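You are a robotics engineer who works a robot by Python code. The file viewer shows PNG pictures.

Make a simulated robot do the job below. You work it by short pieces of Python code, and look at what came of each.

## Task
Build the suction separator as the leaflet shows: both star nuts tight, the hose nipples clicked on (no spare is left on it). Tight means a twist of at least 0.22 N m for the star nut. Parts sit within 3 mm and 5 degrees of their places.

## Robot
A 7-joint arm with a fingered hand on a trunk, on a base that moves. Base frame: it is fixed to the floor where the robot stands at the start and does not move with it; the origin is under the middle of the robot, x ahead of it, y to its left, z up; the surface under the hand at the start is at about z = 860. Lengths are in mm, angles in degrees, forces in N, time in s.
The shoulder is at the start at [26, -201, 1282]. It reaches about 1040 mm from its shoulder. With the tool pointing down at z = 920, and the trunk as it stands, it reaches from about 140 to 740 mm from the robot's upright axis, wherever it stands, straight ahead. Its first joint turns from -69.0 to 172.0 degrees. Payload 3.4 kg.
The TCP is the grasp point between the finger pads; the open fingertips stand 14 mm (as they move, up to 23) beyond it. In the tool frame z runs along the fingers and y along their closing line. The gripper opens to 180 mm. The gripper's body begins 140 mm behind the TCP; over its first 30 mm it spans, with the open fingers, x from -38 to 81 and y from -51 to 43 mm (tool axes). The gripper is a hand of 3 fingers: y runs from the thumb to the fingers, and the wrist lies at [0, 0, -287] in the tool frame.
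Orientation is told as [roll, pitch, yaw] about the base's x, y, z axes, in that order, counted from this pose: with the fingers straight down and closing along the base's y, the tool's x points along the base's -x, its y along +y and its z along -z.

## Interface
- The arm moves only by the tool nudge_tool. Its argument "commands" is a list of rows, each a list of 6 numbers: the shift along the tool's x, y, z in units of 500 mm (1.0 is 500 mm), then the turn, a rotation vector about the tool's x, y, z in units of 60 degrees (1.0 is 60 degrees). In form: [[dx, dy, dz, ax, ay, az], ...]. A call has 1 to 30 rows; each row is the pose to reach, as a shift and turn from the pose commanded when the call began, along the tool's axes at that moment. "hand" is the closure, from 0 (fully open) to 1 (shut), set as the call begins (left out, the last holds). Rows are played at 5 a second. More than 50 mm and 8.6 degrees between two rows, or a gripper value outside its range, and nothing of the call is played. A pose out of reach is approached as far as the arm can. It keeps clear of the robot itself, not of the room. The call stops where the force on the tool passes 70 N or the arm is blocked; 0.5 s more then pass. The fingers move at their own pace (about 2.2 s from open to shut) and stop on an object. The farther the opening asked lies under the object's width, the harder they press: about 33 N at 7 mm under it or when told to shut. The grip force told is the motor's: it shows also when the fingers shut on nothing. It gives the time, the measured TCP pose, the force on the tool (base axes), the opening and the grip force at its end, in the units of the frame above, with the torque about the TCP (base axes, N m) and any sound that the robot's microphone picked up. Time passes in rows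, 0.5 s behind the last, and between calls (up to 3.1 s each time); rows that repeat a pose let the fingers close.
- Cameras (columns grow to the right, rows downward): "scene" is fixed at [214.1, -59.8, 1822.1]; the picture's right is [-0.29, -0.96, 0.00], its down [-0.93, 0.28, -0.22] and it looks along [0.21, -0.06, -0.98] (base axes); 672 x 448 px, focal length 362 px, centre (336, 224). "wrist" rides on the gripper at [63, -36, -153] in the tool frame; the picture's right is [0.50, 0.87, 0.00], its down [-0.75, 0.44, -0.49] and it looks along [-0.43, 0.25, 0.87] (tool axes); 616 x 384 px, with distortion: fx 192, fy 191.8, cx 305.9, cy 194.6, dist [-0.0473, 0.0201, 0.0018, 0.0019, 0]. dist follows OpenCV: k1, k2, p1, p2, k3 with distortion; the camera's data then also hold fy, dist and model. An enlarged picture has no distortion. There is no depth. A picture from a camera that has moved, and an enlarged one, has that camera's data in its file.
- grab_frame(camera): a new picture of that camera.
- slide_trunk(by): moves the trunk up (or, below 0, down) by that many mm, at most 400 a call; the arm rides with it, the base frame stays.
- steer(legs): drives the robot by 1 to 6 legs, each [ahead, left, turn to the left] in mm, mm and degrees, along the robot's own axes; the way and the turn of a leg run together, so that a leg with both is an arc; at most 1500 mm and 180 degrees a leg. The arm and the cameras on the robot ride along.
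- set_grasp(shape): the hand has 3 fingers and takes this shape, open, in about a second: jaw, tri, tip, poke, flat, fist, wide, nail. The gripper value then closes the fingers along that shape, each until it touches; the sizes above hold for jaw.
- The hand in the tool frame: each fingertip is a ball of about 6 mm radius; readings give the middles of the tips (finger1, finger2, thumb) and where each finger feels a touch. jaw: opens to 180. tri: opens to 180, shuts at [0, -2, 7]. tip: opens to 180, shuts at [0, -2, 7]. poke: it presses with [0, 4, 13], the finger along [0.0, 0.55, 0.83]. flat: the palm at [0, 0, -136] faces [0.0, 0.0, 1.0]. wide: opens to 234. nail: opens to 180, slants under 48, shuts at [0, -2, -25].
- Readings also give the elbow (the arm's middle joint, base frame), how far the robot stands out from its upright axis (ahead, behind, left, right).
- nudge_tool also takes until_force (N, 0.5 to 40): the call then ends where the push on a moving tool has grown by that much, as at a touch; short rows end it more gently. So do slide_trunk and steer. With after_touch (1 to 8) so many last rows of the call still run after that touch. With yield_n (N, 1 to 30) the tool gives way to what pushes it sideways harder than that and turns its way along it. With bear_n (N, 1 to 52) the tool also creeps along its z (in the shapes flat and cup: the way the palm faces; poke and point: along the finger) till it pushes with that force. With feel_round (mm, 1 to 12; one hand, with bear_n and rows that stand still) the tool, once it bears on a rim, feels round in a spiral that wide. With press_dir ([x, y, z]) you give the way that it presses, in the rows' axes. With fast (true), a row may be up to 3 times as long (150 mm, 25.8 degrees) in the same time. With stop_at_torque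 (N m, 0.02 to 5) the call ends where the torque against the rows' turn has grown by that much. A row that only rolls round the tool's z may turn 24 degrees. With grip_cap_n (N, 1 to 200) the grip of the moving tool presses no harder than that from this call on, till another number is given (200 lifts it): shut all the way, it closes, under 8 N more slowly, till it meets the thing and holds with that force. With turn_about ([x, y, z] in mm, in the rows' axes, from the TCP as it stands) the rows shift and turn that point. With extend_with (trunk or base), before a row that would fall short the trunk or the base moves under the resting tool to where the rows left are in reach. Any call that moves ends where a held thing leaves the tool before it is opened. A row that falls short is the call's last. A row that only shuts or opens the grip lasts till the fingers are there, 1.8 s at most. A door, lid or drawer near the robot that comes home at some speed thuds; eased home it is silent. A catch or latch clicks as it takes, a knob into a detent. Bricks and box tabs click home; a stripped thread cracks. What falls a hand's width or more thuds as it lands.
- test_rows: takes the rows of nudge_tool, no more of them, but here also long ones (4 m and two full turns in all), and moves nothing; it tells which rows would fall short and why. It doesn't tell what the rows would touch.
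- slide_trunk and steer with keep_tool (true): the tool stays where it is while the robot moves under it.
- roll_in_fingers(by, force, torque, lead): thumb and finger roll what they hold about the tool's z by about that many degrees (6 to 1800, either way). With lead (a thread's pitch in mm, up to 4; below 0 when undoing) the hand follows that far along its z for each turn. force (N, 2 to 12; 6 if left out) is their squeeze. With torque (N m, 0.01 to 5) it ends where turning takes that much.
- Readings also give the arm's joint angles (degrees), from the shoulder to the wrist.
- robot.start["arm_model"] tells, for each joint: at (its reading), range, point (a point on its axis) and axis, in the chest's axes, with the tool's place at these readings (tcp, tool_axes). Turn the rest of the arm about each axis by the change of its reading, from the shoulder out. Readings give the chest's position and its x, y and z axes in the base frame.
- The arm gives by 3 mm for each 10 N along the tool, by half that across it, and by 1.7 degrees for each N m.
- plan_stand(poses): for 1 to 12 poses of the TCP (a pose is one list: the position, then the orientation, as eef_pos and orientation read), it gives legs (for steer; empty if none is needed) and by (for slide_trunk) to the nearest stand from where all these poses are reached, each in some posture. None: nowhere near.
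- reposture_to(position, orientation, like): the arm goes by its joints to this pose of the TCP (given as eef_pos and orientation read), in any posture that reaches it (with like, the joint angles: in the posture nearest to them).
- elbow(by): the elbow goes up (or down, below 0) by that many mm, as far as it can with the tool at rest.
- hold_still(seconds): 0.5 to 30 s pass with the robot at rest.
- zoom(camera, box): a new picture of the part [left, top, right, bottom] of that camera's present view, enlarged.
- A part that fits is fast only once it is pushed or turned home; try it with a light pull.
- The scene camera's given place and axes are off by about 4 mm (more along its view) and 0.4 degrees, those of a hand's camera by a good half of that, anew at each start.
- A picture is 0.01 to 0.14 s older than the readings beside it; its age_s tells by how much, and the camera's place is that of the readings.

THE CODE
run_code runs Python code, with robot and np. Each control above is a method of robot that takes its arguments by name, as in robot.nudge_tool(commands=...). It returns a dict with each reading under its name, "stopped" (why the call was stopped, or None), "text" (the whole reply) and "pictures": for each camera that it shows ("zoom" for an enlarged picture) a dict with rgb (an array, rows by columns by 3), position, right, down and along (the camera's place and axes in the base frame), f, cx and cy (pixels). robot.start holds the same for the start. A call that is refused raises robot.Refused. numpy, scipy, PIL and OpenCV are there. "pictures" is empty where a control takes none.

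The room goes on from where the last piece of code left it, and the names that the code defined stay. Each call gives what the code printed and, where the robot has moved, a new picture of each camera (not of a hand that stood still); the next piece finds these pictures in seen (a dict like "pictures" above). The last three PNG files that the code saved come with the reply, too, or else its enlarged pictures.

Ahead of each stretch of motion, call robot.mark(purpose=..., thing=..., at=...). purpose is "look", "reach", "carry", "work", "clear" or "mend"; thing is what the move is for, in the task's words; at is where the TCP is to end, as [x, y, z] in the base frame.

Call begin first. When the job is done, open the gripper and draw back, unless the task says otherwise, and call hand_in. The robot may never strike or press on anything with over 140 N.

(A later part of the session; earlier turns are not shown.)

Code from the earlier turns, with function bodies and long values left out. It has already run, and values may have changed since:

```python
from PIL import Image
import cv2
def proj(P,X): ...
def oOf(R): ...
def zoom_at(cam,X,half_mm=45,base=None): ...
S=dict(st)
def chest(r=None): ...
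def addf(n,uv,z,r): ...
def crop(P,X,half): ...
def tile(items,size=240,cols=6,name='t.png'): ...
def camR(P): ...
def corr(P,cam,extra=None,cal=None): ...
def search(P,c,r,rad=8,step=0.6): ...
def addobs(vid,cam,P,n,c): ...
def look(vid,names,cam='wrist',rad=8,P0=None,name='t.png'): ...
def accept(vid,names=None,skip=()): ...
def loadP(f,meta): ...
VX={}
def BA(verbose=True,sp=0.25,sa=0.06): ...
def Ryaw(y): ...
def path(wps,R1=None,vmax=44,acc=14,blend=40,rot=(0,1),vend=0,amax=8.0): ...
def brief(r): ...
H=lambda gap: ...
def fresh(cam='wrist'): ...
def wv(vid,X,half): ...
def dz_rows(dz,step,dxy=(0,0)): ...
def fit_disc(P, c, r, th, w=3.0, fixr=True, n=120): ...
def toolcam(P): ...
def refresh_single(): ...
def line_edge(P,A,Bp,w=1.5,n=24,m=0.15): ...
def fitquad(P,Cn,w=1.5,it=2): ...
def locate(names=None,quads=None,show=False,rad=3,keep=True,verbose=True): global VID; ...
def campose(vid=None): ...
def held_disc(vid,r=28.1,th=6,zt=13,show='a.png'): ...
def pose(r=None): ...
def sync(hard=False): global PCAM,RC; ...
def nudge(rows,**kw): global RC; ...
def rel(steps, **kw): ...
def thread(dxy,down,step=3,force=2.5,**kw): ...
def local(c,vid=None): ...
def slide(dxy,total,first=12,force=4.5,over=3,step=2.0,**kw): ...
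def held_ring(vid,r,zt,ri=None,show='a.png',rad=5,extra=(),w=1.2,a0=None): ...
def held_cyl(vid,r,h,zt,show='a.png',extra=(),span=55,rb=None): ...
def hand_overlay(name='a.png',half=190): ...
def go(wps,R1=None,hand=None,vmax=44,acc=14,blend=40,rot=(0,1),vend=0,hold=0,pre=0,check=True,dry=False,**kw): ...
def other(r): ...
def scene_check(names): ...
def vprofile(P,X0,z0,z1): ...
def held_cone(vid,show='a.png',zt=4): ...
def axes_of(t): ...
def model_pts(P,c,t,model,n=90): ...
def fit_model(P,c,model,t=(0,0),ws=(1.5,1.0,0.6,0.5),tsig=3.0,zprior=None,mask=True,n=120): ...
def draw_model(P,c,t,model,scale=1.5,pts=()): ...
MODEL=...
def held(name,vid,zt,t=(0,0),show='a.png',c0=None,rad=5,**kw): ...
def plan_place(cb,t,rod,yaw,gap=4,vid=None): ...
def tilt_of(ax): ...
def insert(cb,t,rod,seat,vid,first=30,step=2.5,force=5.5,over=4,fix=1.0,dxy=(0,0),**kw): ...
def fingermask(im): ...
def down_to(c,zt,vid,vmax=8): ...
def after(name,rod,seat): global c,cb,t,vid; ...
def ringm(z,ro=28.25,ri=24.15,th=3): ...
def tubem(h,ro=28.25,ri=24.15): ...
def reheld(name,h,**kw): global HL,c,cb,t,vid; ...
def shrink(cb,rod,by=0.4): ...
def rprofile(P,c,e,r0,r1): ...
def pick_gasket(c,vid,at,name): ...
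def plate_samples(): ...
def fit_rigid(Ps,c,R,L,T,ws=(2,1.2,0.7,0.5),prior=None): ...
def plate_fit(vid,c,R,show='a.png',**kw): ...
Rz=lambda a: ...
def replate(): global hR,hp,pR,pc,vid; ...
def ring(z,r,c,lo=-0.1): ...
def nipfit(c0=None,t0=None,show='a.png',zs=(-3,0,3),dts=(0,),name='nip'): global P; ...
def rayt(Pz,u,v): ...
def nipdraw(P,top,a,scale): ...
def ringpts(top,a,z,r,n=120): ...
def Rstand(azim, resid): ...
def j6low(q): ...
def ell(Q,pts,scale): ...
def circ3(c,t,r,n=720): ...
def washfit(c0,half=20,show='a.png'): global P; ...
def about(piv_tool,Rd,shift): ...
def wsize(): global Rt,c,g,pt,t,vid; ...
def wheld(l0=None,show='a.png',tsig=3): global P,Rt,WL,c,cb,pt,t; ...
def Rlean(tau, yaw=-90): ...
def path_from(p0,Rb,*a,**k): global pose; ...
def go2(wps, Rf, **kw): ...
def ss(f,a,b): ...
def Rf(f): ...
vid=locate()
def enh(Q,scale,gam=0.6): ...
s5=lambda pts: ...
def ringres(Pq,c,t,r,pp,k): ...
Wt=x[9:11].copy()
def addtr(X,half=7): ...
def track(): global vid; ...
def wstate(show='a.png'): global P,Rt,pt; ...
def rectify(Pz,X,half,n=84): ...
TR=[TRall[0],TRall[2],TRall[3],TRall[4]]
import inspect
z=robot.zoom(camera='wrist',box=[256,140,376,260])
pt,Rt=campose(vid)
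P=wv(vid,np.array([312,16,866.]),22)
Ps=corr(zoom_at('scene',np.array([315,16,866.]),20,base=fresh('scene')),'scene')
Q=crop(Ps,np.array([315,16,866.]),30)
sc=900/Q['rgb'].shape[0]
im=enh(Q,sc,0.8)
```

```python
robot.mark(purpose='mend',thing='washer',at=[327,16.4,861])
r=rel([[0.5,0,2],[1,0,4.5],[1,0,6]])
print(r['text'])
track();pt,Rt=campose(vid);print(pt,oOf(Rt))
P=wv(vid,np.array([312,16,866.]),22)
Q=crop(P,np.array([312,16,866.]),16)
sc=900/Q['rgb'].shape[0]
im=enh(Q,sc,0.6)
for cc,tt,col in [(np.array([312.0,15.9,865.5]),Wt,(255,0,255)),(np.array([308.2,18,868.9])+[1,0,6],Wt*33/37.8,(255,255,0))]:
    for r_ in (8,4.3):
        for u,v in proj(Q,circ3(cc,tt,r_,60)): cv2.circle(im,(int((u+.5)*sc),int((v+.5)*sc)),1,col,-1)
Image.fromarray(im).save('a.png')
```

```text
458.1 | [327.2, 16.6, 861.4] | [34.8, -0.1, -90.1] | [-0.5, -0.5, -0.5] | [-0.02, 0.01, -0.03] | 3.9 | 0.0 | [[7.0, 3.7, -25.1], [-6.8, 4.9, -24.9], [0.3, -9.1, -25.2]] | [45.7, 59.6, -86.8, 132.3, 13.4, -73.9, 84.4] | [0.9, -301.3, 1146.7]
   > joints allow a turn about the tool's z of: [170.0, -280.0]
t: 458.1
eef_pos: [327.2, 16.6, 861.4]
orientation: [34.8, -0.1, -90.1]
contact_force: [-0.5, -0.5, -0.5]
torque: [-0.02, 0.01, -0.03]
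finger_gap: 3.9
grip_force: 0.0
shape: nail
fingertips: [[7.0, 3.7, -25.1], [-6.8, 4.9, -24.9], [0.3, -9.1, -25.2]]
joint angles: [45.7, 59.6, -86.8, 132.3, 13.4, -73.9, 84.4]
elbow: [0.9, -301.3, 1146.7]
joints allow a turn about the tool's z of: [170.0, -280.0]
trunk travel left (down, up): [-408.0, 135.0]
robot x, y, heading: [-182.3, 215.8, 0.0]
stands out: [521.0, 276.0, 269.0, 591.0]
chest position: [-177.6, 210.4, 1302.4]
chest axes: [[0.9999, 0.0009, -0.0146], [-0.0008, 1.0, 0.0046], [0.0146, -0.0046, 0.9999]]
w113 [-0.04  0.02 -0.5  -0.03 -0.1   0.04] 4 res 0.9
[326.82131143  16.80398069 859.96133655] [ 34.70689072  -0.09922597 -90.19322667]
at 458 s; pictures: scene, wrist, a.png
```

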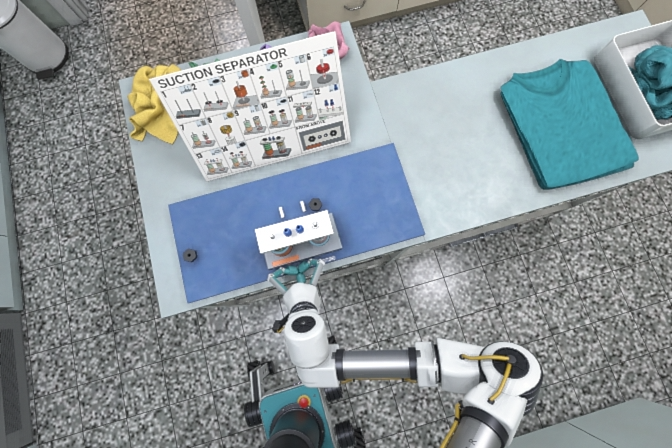

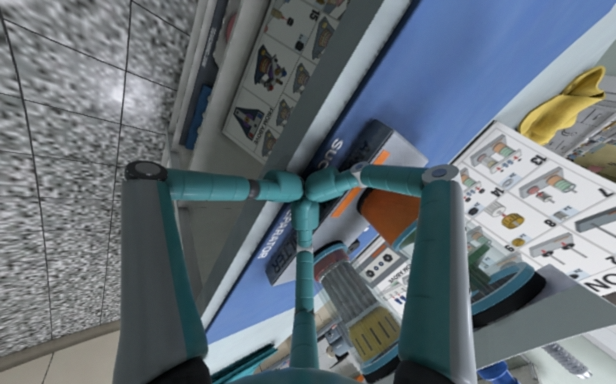

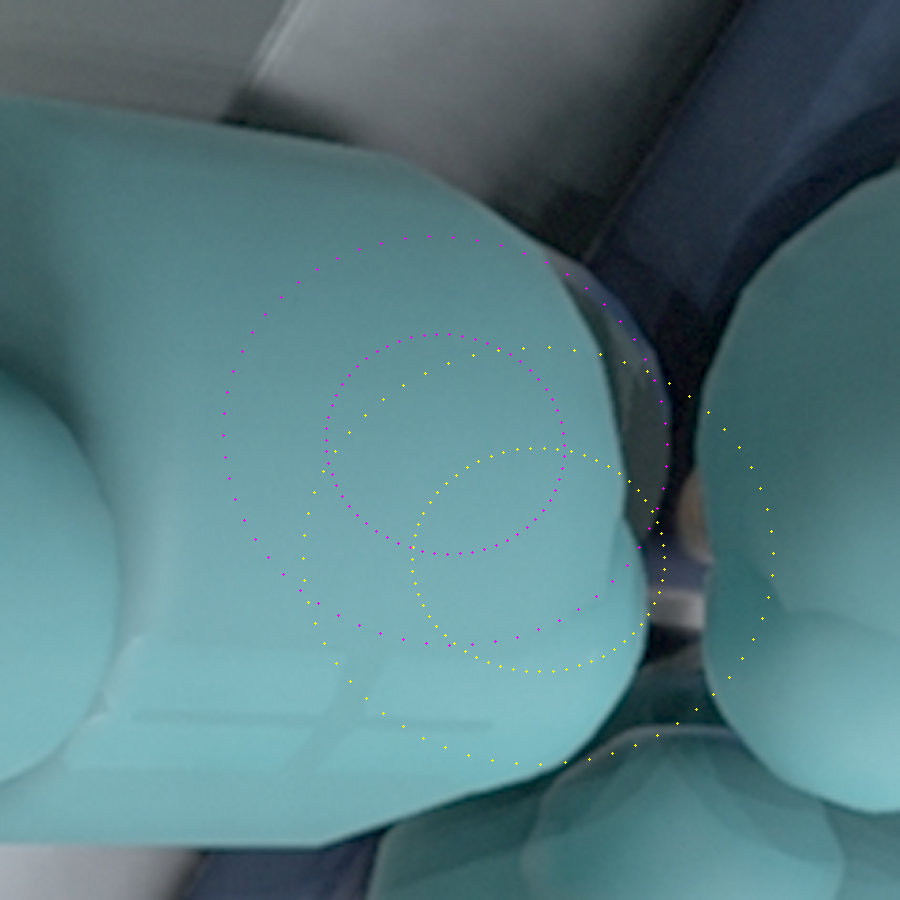

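```python
W0=np.array([312.0,15.9,865.5]);uu=np.array([np.cos(np.radians(37)),0,np.sin(np.radians(37))]);nn=np.array([-uu[2],0,uu[0]])
Rp=Rlean(21);B0=W0+3.5*uu+5.9*nn
pT=B0+20*nn-Rp@np.array([0,0.7,8])
print(B0,pT,oOf(Rp))
robot.mark(purpose='mend',thing='washer',at=pT.round(0).tolist())
p0,_=pose()
r=go([p0+[-8,0,14],pT],Rp,vmax=20,acc=8,blend=10)
r=robot.set_grasp(shape='poke');other(r)
print(r['text'])
```

```text
[311.24451565  15.9        872.31830209] [296.07033967  15.9        895.68315253] [ 18.   0. -90.]
459.5 | [295.6, 16.0, 895.4] | [18.0, -0.1, -90.0] | [-0.1, -0.1, -0.1] | [-0.01, -0.01, -0.01] | 3.9 | 0.2 | [[7.0, 3.7, -25.1], [-6.8, 4.9, -24.9], [0.3, -9.1, -25.2]] | [55.9, 59.4, -80.7, 136.1, 45.0, -84.1, 76.9] | [29.2, -301.7, 1179.0]
   > joints allow a turn about the tool's z of: [130.0, -260.0]
461.1 | [295.7, 15.9, 895.3] | [18.0, -0.1, -90.0] | [0.2, 0.9, -0.2] | [-0.01, 0.0, -0.02] | 0.1 | 0.1 | [[11.8, 7.8, -43.4], [-12.1, 6.2, -40.8], [-0.2, 3.6, 8.2]] | [55.9, 59.4, -80.7, 136.1, 45.1, -84.2, 76.9] | [29.2, -301.7, 1179.0]
   base [-182.3, 215.8, 0.0] chest [-177.3, 210.4, 1302.4] [-408.0, 135.0]
t: 461.1
eef_pos: [295.7, 15.9, 895.3]
orientation: [18.0, -0.1, -90.0]
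contact_force: [0.2, 0.9, -0.2]
torque: [-0.01, 0.0, -0.02]
finger_gap: 0.1
grip_force: 0.1
shape: poke
fingertips: [[11.8, 7.8, -43.4], [-12.1, 6.2, -40.8], [-0.2, 3.6, 8.2]]
joint angles: [55.9, 59.4, -80.7, 136.1, 45.1, -84.2, 76.9]
elbow: [29.2, -301.7, 1179.0]
trunk travel left (down, up): [-408.0, 135.0]
robot x, y, heading: [-182.3, 215.8, 0.0]
stands out: [504.0, 276.0, 269.0, 593.0]
chest position: [-177.3, 210.4, 1302.4]
chest axes: [[0.9999, 0.0009, -0.0148], [-0.0008, 1.0, 0.0046], [0.0148, -0.0046, 0.9999]]
at 461 s; pictures: scene, wrist
```

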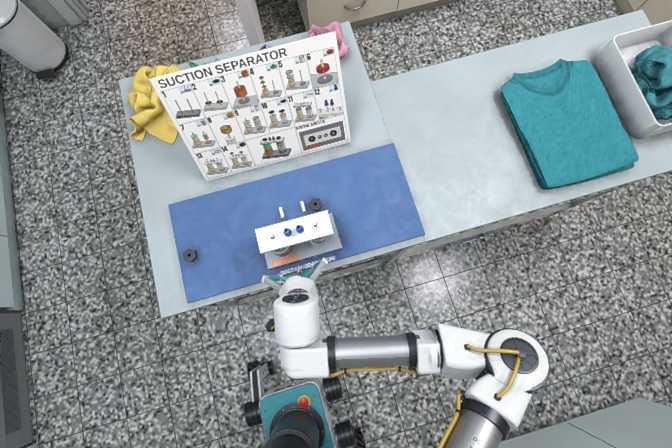

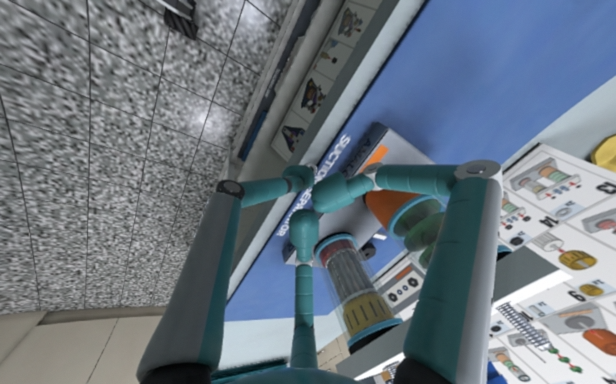

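```python
try: track()
except Exception as e: print('track',e)
pt,Rt=campose(vid);print(pt,oOf(Rt))
Bc=pt+Rt@np.array(S['fingertips'][2]);print('ball',Bc)
P=wv(vid,W0,30)
Q=crop(P,W0+[-3,0,5],26)
sc=950/Q['rgb'].shape[0]
im=enh(Q,sc,0.6)
Image.fromarray(im).save('b.png')
for cc,tt,col in [(W0,Wt,(255,0,255))]:
    for r_ in (8,4.3):
        for u,v in proj(Q,circ3(cc,tt,r_,60)): cv2.circle(im,(int((u+.5)*sc),int((v+.5)*sc)),1,col,-1)
u,v=proj(Q,Bc);d=np.linalg.norm(Bc-Q['position']);cv2.circle(im,(int((u+.5)*sc),int((v+.5)*sc)),int(6*Q['f']/d*sc),(255,255,0),1)
Image.fromarray(im).save('a.png')
Ps=corr(zoom_at('scene',np.array([315,16,866.]),20,base=fresh('scene')),'scene')
Q=crop(Ps,np.array([315,16,866.]),30)
Image.fromarray(enh(Q,900/Q['rgb'].shape[0],0.8)).save('c.png')
```

```text
lost [351.   5. 892.] 0.0
lost [326. -48. 868.] 0.45
w114 [ 0.54 -0.8  -0.89  0.07 -0.02  0.12] 2 res 0.2
[295.56309173  15.64897427 896.58260278] [ 1.81755238e+01 -8.28077184e-02 -9.00039773e+01]
ball [301.54127495  15.43892257 889.91497924]
at 461 s; pictures: b.png, a.png, c.png
```

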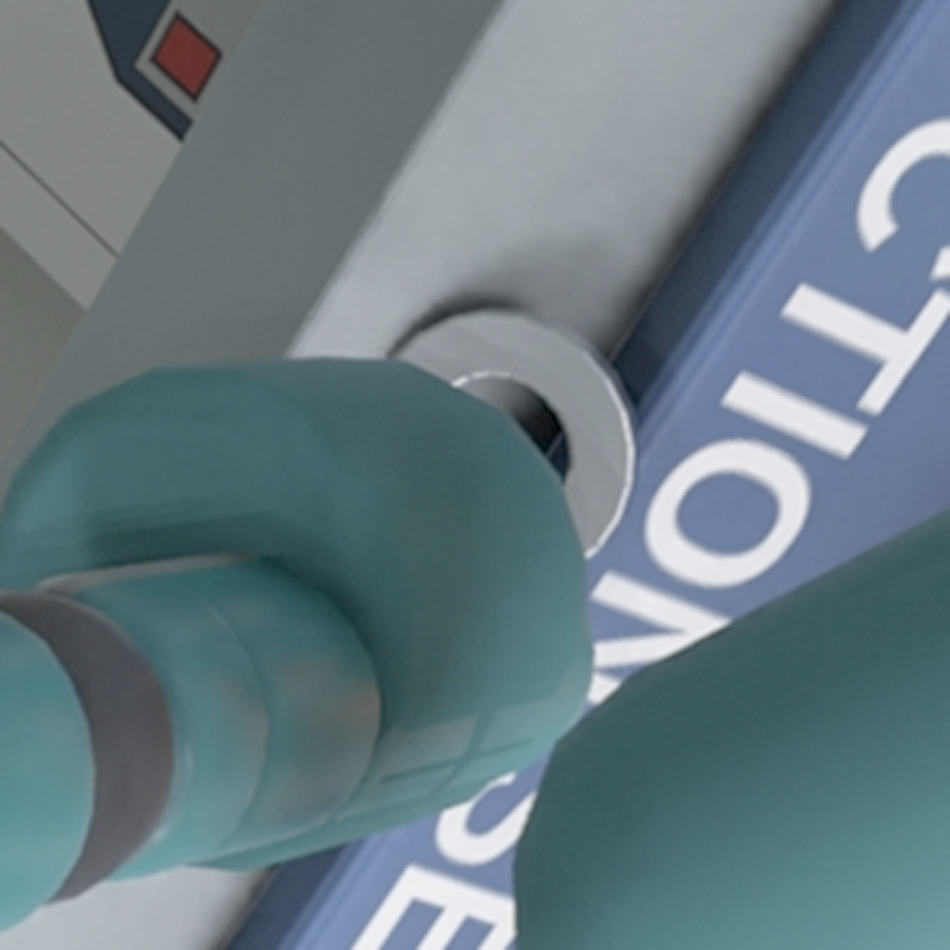

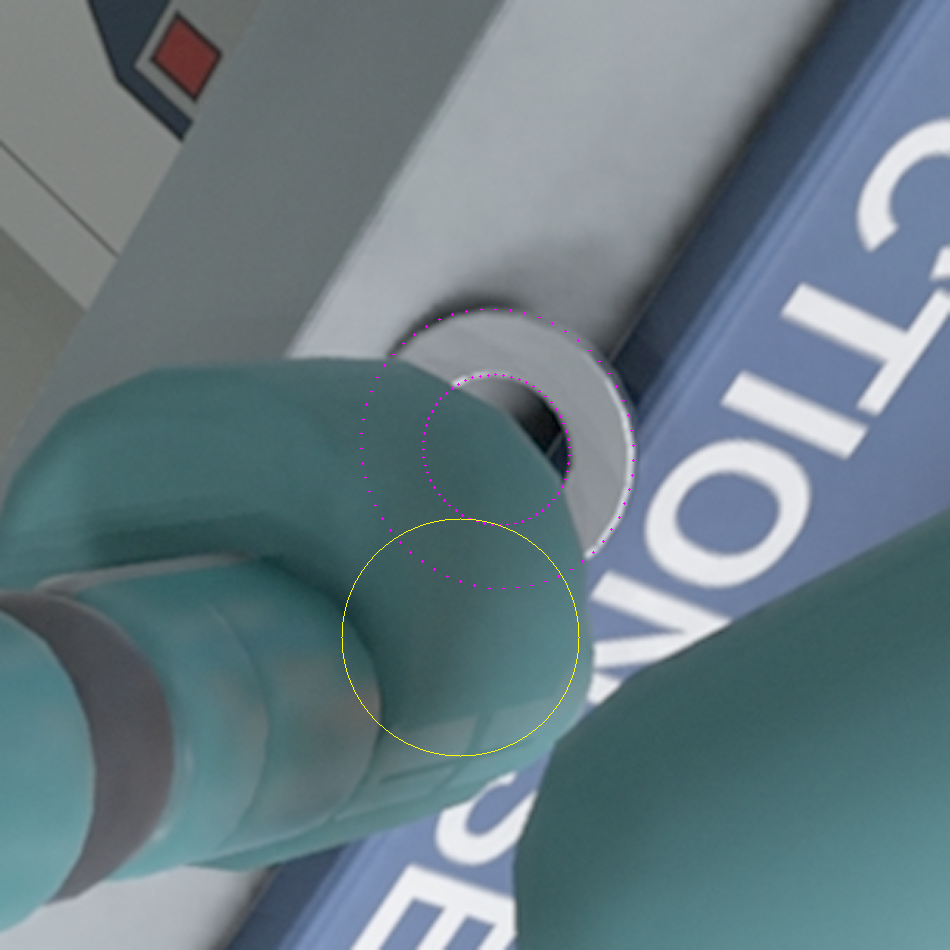

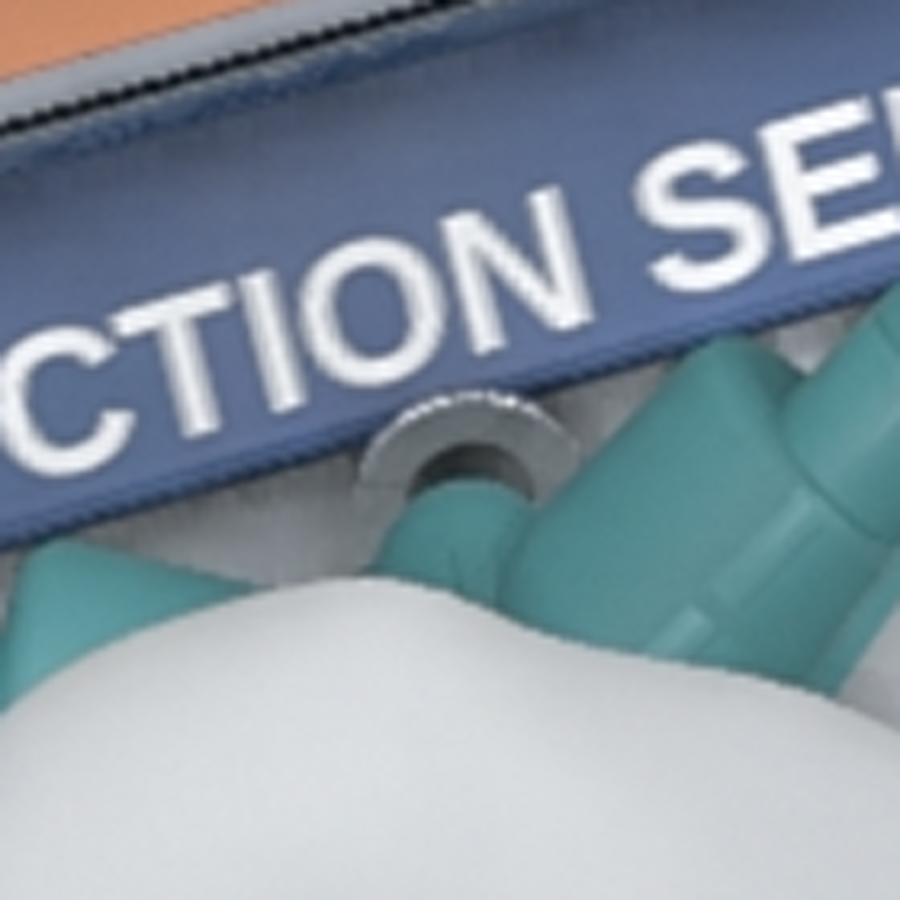

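```python
print([(X.round(1),h) for X,Pz,h in TR])
Pw=corr(fresh(),'wrist',VX[vid])
Pz=robot.zoom(camera='wrist',box=[230,100,430,280])['pictures']['zoom'];Pz=corr(Pz,'wrist',VX[vid])
im=enh(Pz,2,0.7)
for X,_,h in TR:
    u,v=proj(Pz,X);cv2.circle(im,(int(u*2),int(v*2)),6,(255,0,0),1)
for y in range(-140,200,4):
    for X,col in (([318,y,868],(255,0,0)),([342.5,y,892],(0,255,0)),([300.5,y,860],(0,255,255)),([342.5,y,868],(255,255,0))):
        u,v=proj(Pz,np.array(X,float));cv2.circle(im,(int((u+.5)*2),int((v+.5)*2)),1,col,-1)
Image.fromarray(im).save('a.png')
sc=900/Q['rgb'].shape[0];im=enh(Q,sc,0.8)
for r_ in (8,4.3):
    for u,v in proj(Q,circ3(W0,Wt,r_,60)): cv2.circle(im,(int((u+.5)*sc),int((v+.5)*sc)),1,(255,0,255),-1)
u,v=proj(Q,Bc);d=np.linalg.norm(Bc-Q['position']);cv2.circle(im,(int((u+.5)*sc),int((v+.5)*sc)),int(6*Q['f']/d*sc),(255,255,0),1)
Image.fromarray(im).save('b.png')
```

```text
[(array([325.9,  60.6, 868. ]), 7), (array([351. ,   5.2, 892. ]), 7.5), (array([326., -48., 868.]), 7), (array([326., -70., 868.]), 7)]
at 461 s; pictures: a.png, b.png
```

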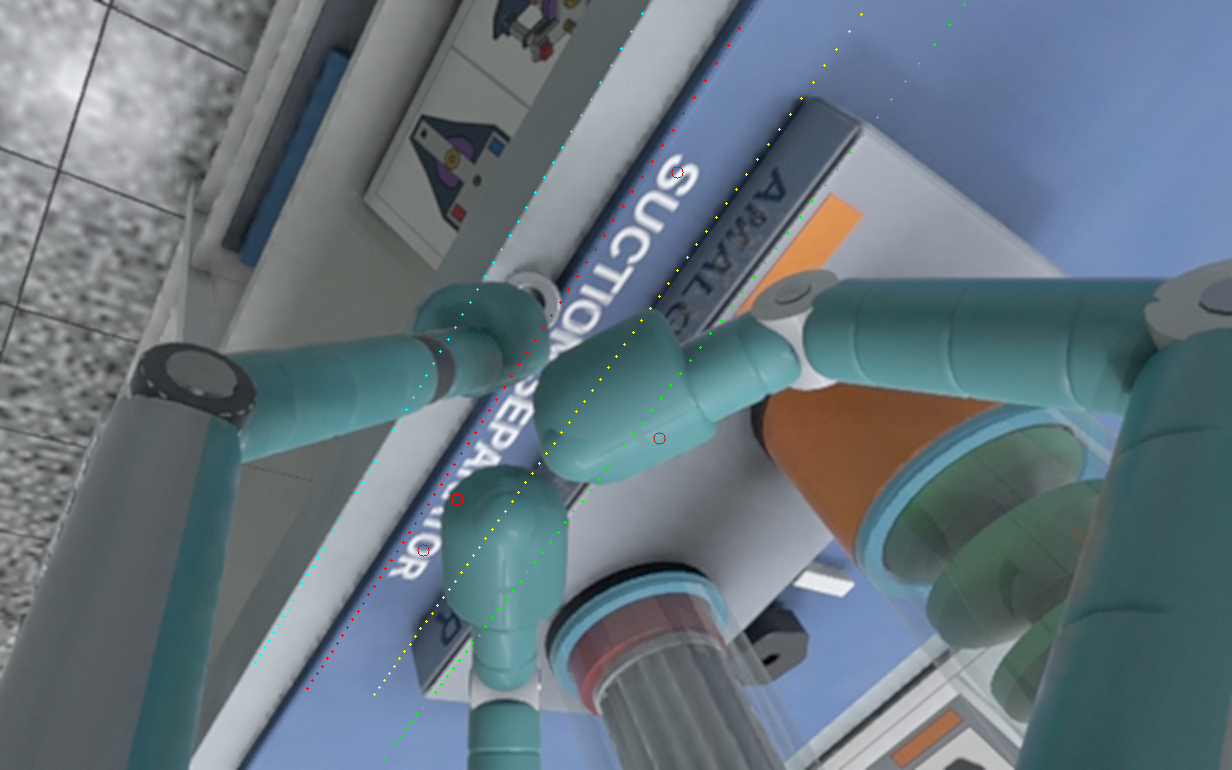

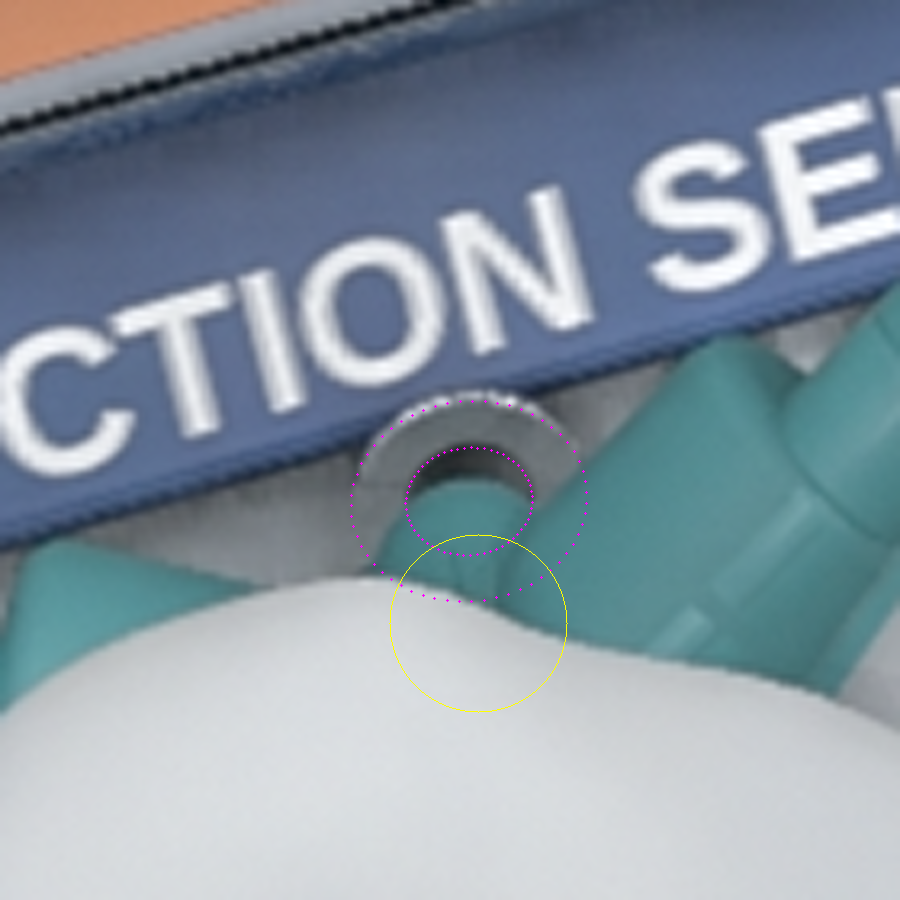

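```python
TR=[TR[0],TR[2],TR[3]]
for X in ([326,42,868.],[326,24,868.]):
    X=np.array(X);TR.append((X,wv(vid,X,20),7))
def ball():
    pt,Rt=campose(vid);return pt+Rt@np.array(S['fingertips'][2])
def wshow(Wc=None,tt=None,name='a.png',half=22):
    Wc=W0 if Wc is None else Wc;tt=Wt if tt is None else tt
    Bc=ball();P=wv(vid,Wc,25);Q=crop(P,Wc+[0,0,3],half);sc=800/Q['rgb'].shape[0];im=enh(Q,sc,0.6)
    Ps=corr(zoom_at('scene',Wc,20,base=fresh('scene')),'scene');Q2=crop(Ps,Wc,half);s2=800/Q2['rgb'].shape[0];im2=enh(Q2,s2,0.8)
    for q,s,i in ((Q,sc,im),(Q2,s2,im2)):
        for r_ in (8,4.3):
            for u,v in proj(q,circ3(Wc,tt,r_,40)): cv2.circle(i,(int((u+.5)*s),int((v+.5)*s)),1,(255,0,255),-1)
        u,v=proj(q,Bc);d=np.linalg.norm(Bc-q['position']);cv2.circle(i,(int((u+.5)*s),int((v+.5)*s)),int(6*q['f']/d*s),(255,255,0),1)
    Image.fromarray(np.hstack([im[:800,:800],im2[:800,:800]])).save(name);print('ball',Bc.round(2),'u,y,n',np.round([(Bc-W0)@uu,(Bc-W0)[1],(Bc-W0)@nn],2))
B0=W0+2.2*uu+5.72*nn
d=B0+4.5*nn-ball();print(d)
robot.mark(purpose='mend',thing='washer',at=(pose()[0]+d).round(0).tolist())
r=go([pose()[0]+d],None,vmax=6,acc=3,check=False)
print({k:v for k,v in r.items() if 'touch' in k})
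track();wshow()
```

```text
[  6.06517363   0.46107743 -14.92893127]
462.5 | [301.7, 15.4, 881.5] | [18.0, -0.1, -90.0] | [-0.2, 0.3, 0.3] | [-0.01, -0.01, -0.01] | 0.1 | 0.0 | [[14.6, 8.1, -46.0], [-13.6, 8.2, -47.0], [-0.3, 0.0, 8.3]] | [54.7, 58.5, -81.2, 134.0, 43.5, -82.8, 76.4] | [31.1, -298.8, 1172.6]
   > joints allow a turn about the tool's z of: [140.0, -270.0]
{}
lost [326. -48. 868.] 0.43
w115 [ 0.5  -0.13 -0.85  0.03 -0.    0.08] 4 res 1.0
ball [303.73  15.72 873.78] u,y,n [-1.62 -0.18 11.59]
at 463 s; pictures: scene, wrist, a.png
```

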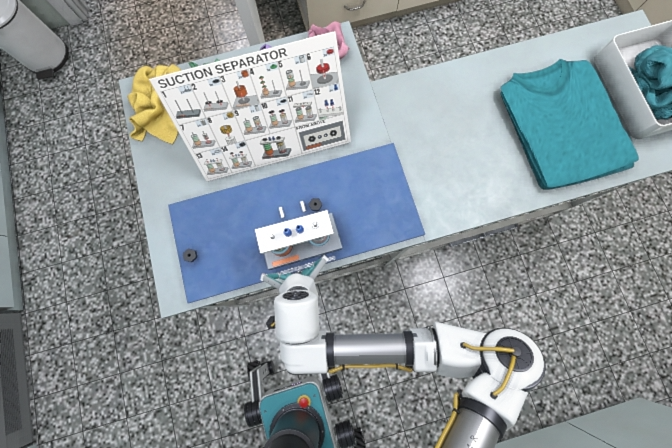

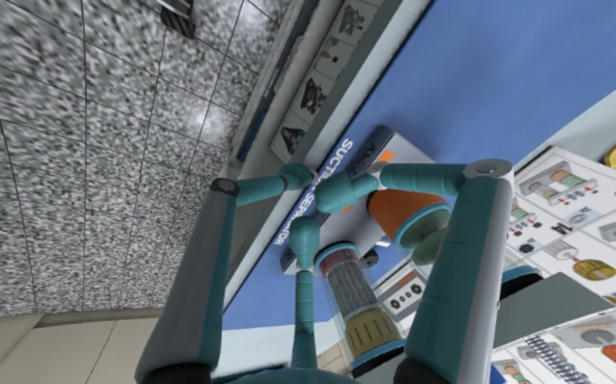

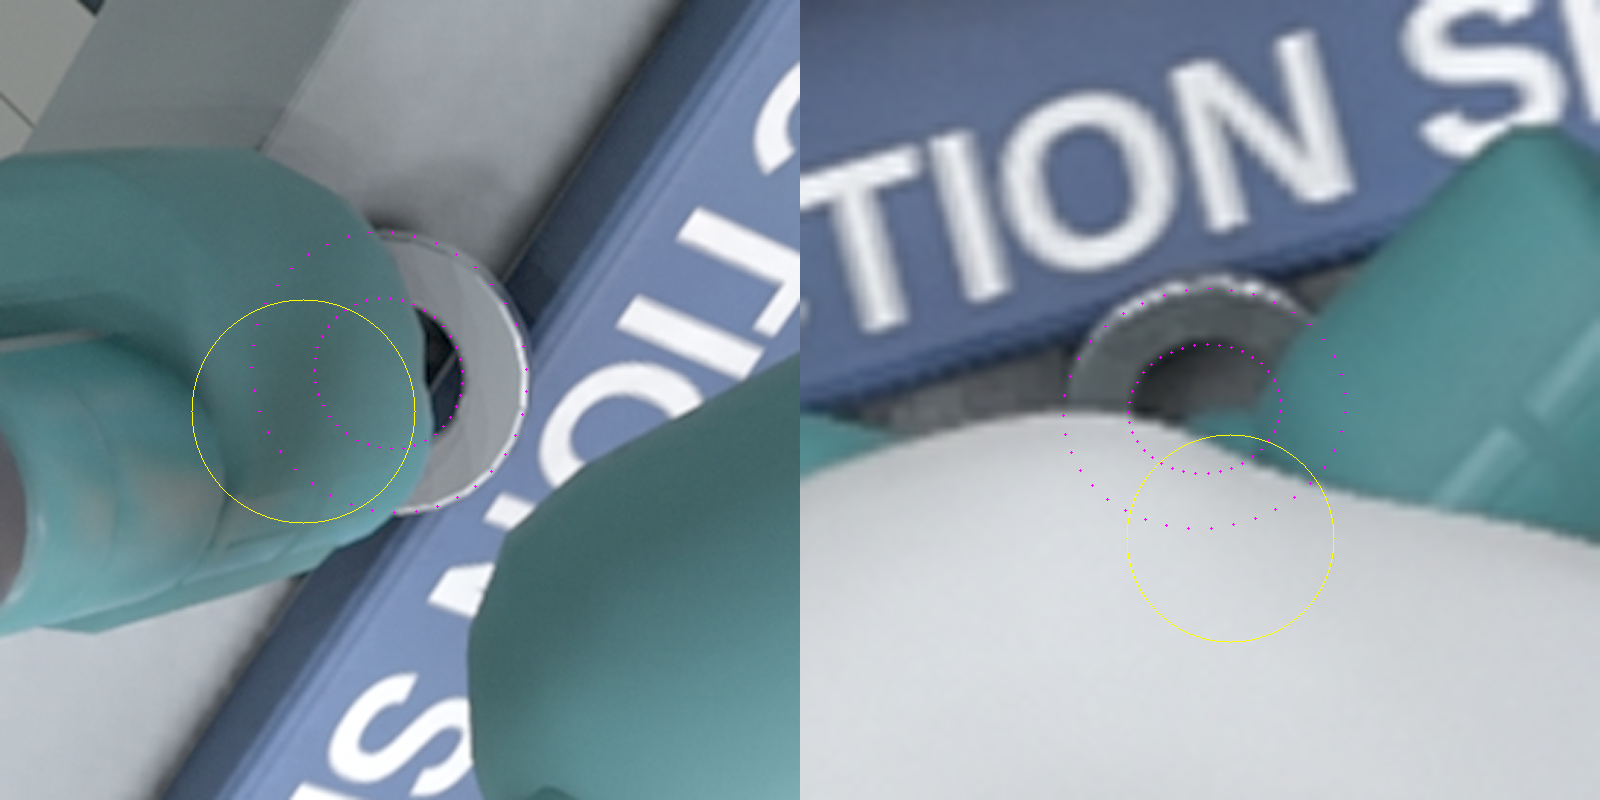

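```python
b=ball();tg=W0+2.2*uu+5.6*nn;d=tg-b;print(d)
d1=W0+2.2*uu+9*nn-b
r=rel([d1*0.5,d1,(d1+d)/2,d])
print(r['text'])
track();wshow()
```

```text
[ 6.6564001   0.17614396 -2.48684706]
463.6 | [308.5, 16.1, 879.5] | [18.0, -0.1, -90.0] | [-0.7, 0.8, -0.2] | [0.01, -0.04, -0.04] | 0.1 | 0.0 | [[14.6, 8.1, -46.0], [-13.6, 8.2, -47.0], [-0.3, 0.0, 8.3]] | [54.9, 58.0, -81.1, 132.8, 43.8, -82.4, 75.8] | [32.1, -292.4, 1170.2]
   > joints allow a turn about the tool's z of: [150.0, -270.0]
t: 463.6
eef_pos: [308.5, 16.1, 879.5]
orientation: [18.0, -0.1, -90.0]
contact_force: [-0.7, 0.8, -0.2]
torque: [0.01, -0.04, -0.04]
finger_gap: 0.1
grip_force: 0.0
shape: poke
fingertips: [[14.6, 8.1, -46.0], [-13.6, 8.2, -47.0], [-0.3, 0.0, 8.3]]
joint angles: [54.9, 58.0, -81.1, 132.8, 43.8, -82.4, 75.8]
elbow: [32.1, -292.4, 1170.2]
joints allow a turn about the tool's z of: [150.0, -270.0]
trunk travel left (down, up): [-408.0, 135.0]
robot x, y, heading: [-182.3, 215.8, 0.0]
stands out: [516.0, 276.0, 269.0, 587.0]
chest position: [-177.2, 210.4, 1302.4]
chest axes: [[0.9999, 0.0009, -0.0149], [-0.0008, 1.0, 0.0046], [0.0149, -0.0046, 0.9999]]
w116 [ 1.05 -0.   -0.24 -0.03 -0.01  0.08] 5 res 0.6
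ball [310.54  15.61 871.84] u,y,n [ 2.65 -0.29  5.94]
at 464 s; pictures: scene, wrist, a.png
```

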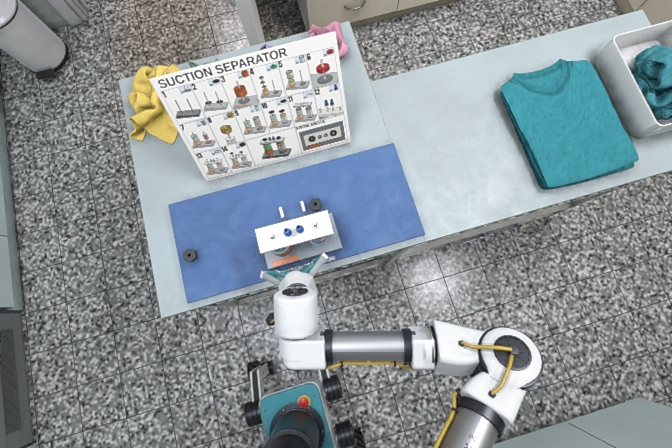

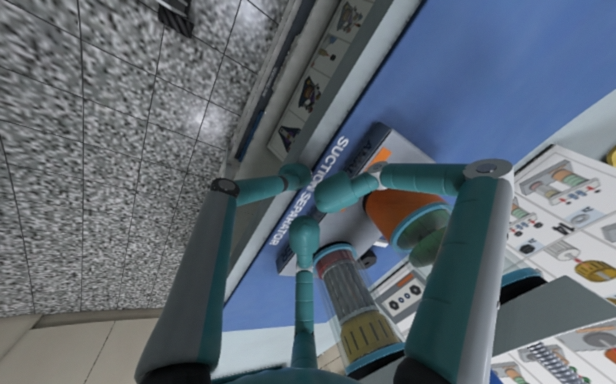

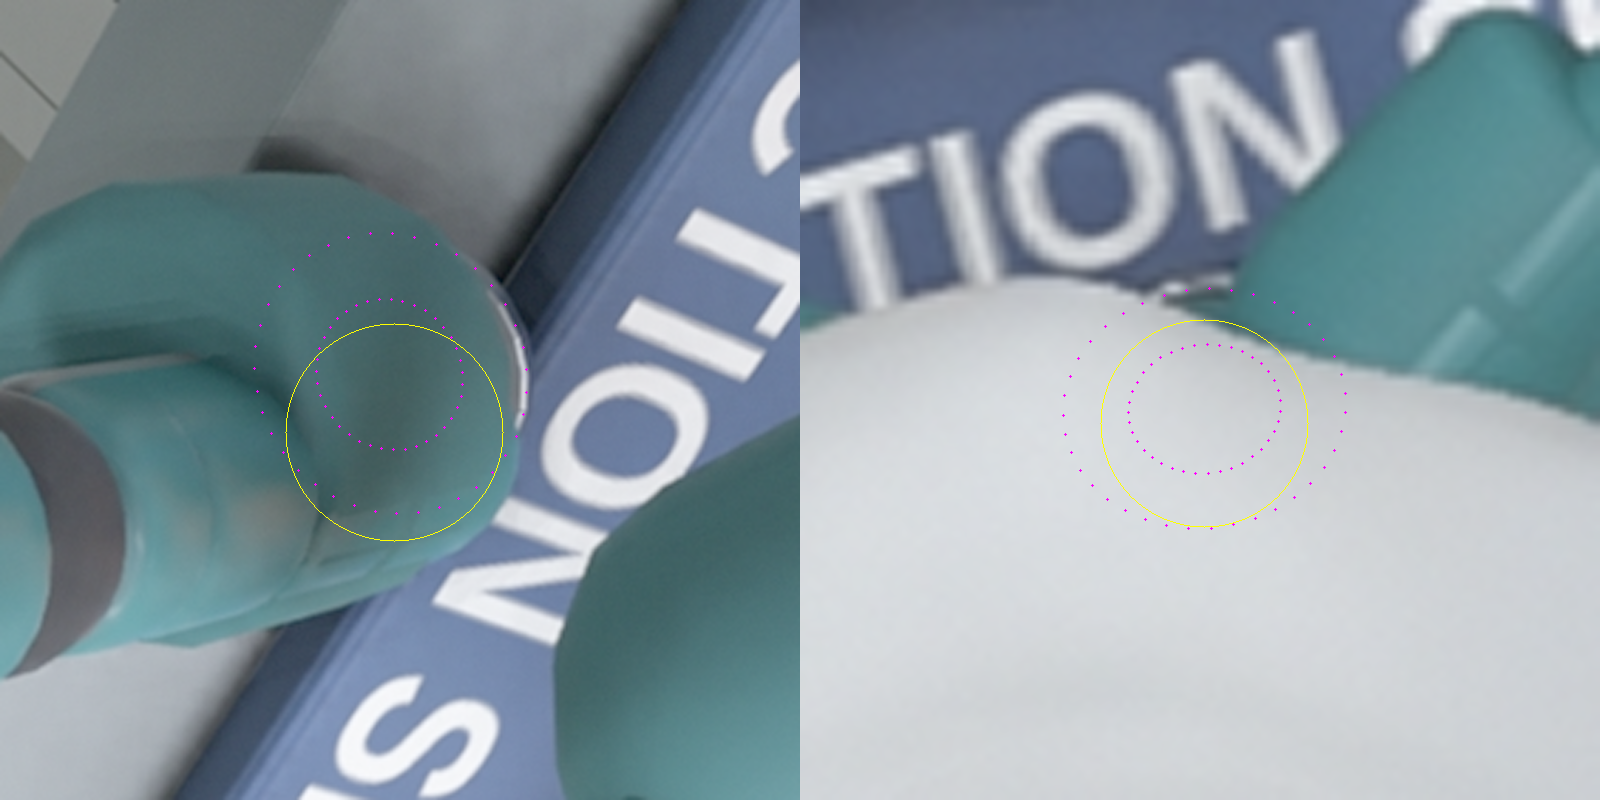

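```python
r=rel([-0.8*nn,-1.4*nn+0.3*uu,-1.4*nn+1.5*uu])
print([l for l in r['text'].split('\n') if 'touch' in l or 'force' in l])
track();wshow()
```

```text
464.7 | [310.3, 15.4, 880.8] | [18.0, -0.1, -90.0] | [-0.8, 0.1, -0.5] | [-0.02, -0.02, -0.01] | 0.1 | 0.1 | [[14.6, 8.1, -46.0], [-13.6, 8.2, -47.0], [-0.3, 0.0, 8.3]] | [56.3, 58.0, -82.3, 132.5, 44.2, -81.9, 76.1] | [35.5, -294.9, 1173.0]
   > touch: [-, -, [0.2, 2.1, 10.9]]
   > joints allow a turn about the tool's z of: [150.0, -270.0]
['contact_force: [-0.8, 0.1, -0.5]', 'grip_force: 0.1', 'touch: [-, -, [0.2, 2.1, 10.9]]']
w117 [ 0.42 -0.34  0.18  0.09 -0.01  0.14] 5 res 0.6
ball [312.19  15.84 871.6 ] u,y,n [ 3.82 -0.06  4.75]
at 465 s; pictures: scene, wrist, a.png
```

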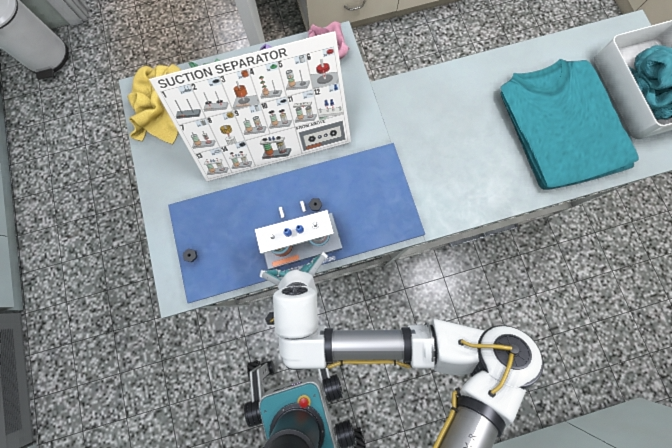

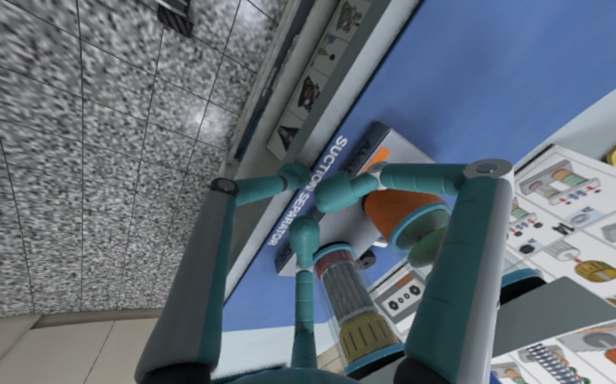

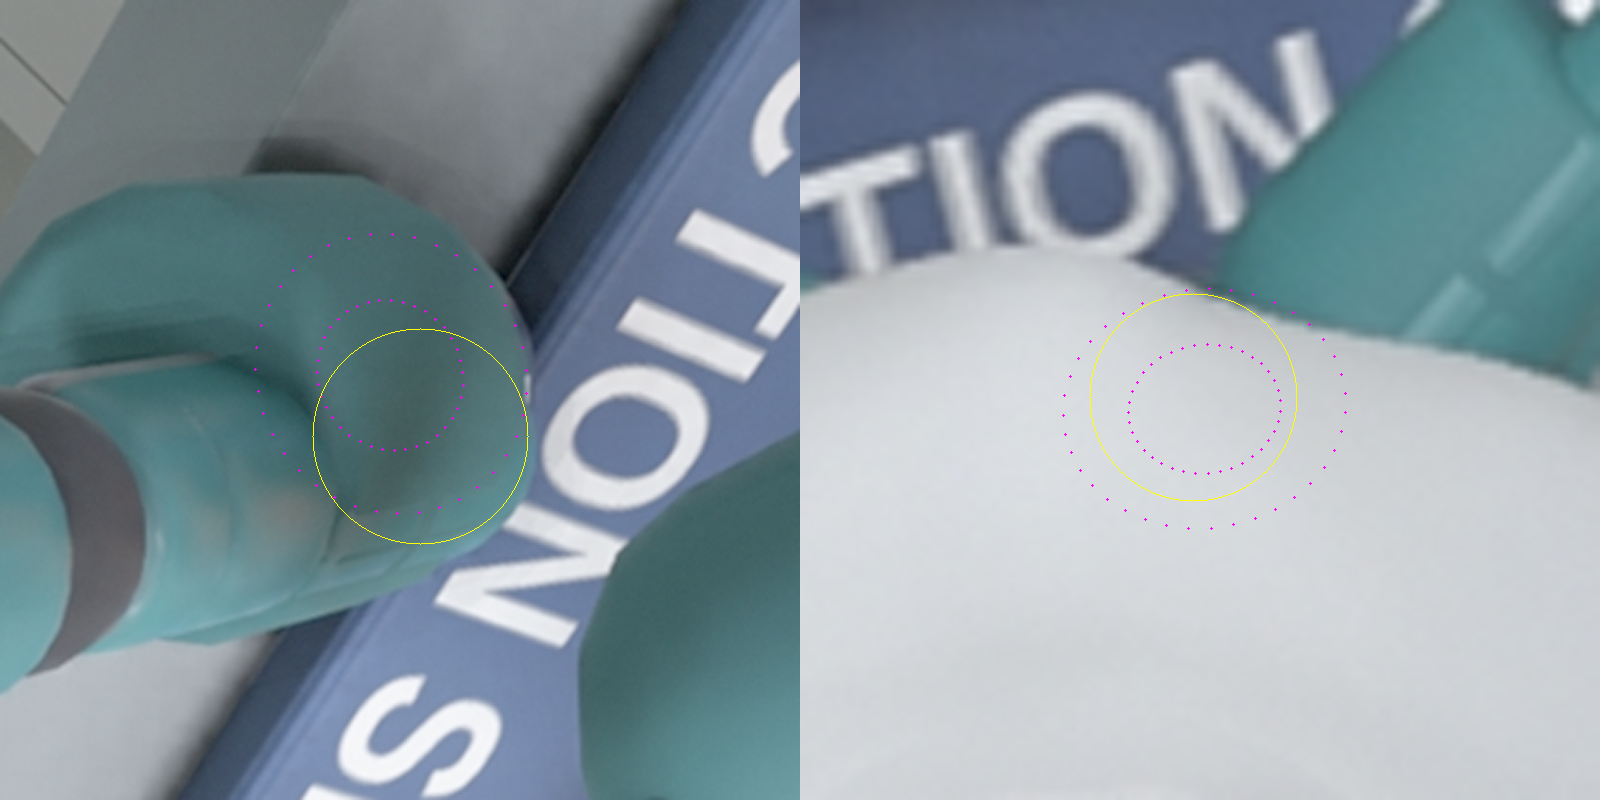

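```python
b=ball()
pts=[np.array([x,15.9,z]) for x,z in ((313.3,872.5),(314.8,874.0),(316.3,875.0),(318.0,875.5))]
r=rel([p-b for p in pts])
print([l for l in r['text'].split('\n') if 'touch' in l or 'force' in l])
track();wshow(W0+6*uu)
```

```text
466.0 | [316.5, 16.5, 882.8] | [18.0, -0.1, -90.0] | [1.4, -0.2, 0.2] | [-0.04, 0.01, 0.01] | 0.1 | 0.1 | [[14.6, 8.1, -46.0], [-13.6, 8.2, -47.0], [-0.3, 0.0, 8.3]] | [56.8, 57.5, -81.9, 131.8, 45.0, -82.2, 75.5] | [35.3, -292.0, 1173.3]
   > joints allow a turn about the tool's z of: [150.0, -260.0]
['contact_force: [1.4, -0.2, 0.2]', 'grip_force: 0.1']
lost [326.  24. 868.] 0.76
w118 [ 0.51  0.79 -0.58 -0.04 -0.02  0.09] 4 res 0.5
ball [318.88  16.58 875.08] u,y,n [11.26  0.68  3.51]
at 466 s; pictures: scene, wrist, a.png
```

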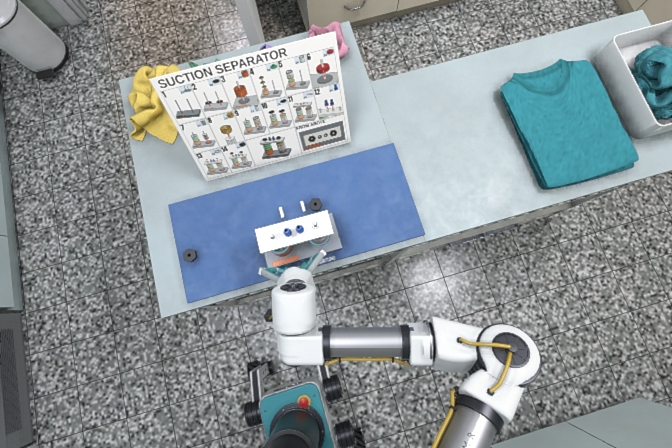

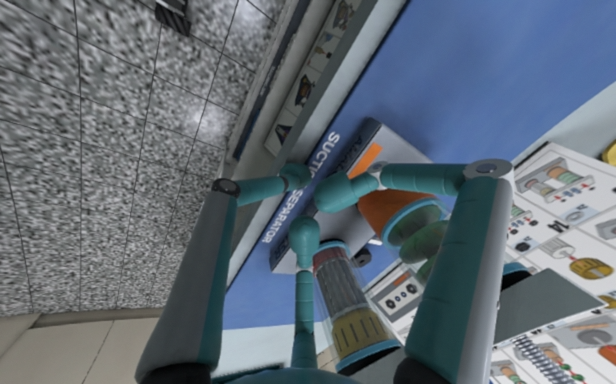

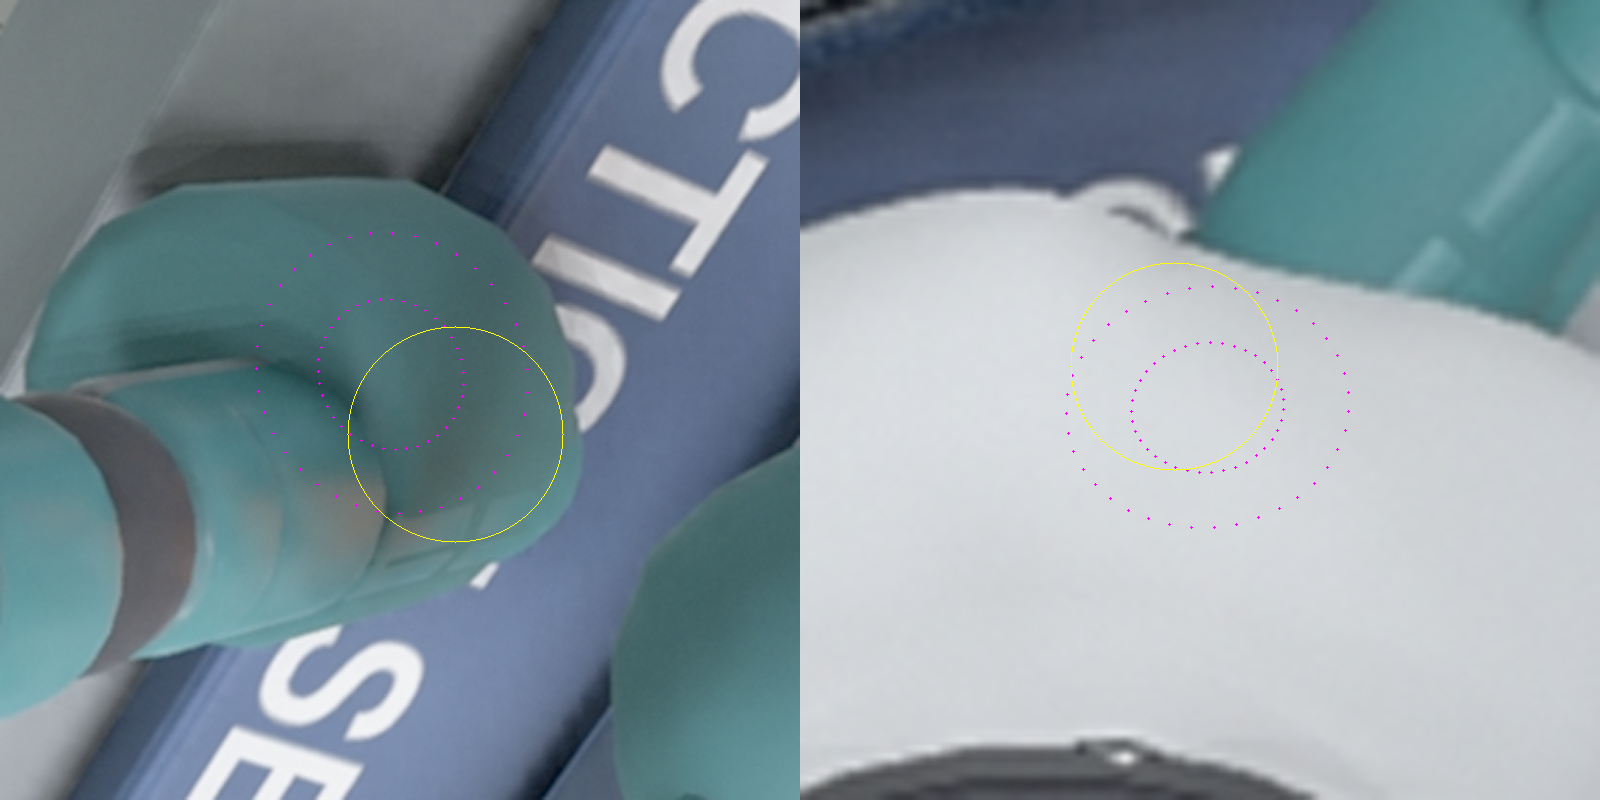

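```python
b=ball()
pts=[np.array([x,16.3,z]) for x,z in ((320.5,875.0),(323,874.8),(326,874.6),(328.5,874.5))]
r=rel([p-b for p in pts])
print([l for l in r['text'].split('\n') if 'touch' in l or 'force' in l])
track();wshow(np.array([324.5,16.3,869.6]),np.zeros(2),half=30)
```

```text
467.2 | [326.7, 16.1, 883.1] | [18.0, -0.1, -90.0] | [-0.5, 0.2, -0.4] | [-0.03, 0.02, -0.01] | 0.1 | 0.0 | [[14.6, 8.1, -46.0], [-13.6, 8.2, -47.0], [0.3, 0.7, 6.7]] | [57.2, 56.7, -81.5, 130.1, 45.7, -81.9, 74.6] | [44.8, -287.8, 1174.3]
   > joints allow a turn about the tool's z of: [150.0, -260.0]
['contact_force: [-0.5, 0.2, -0.4]', 'grip_force: 0.0']
lost [326.  24. 868.] 0.37
w119 [ 0.01  0.12 -0.03  0.   -0.02  0.04] 4 res 0.5
ball [329.03  17.03 876.25] u,y,n [20.07  1.13 -1.67]
at 467 s; pictures: scene, wrist, a.png
```

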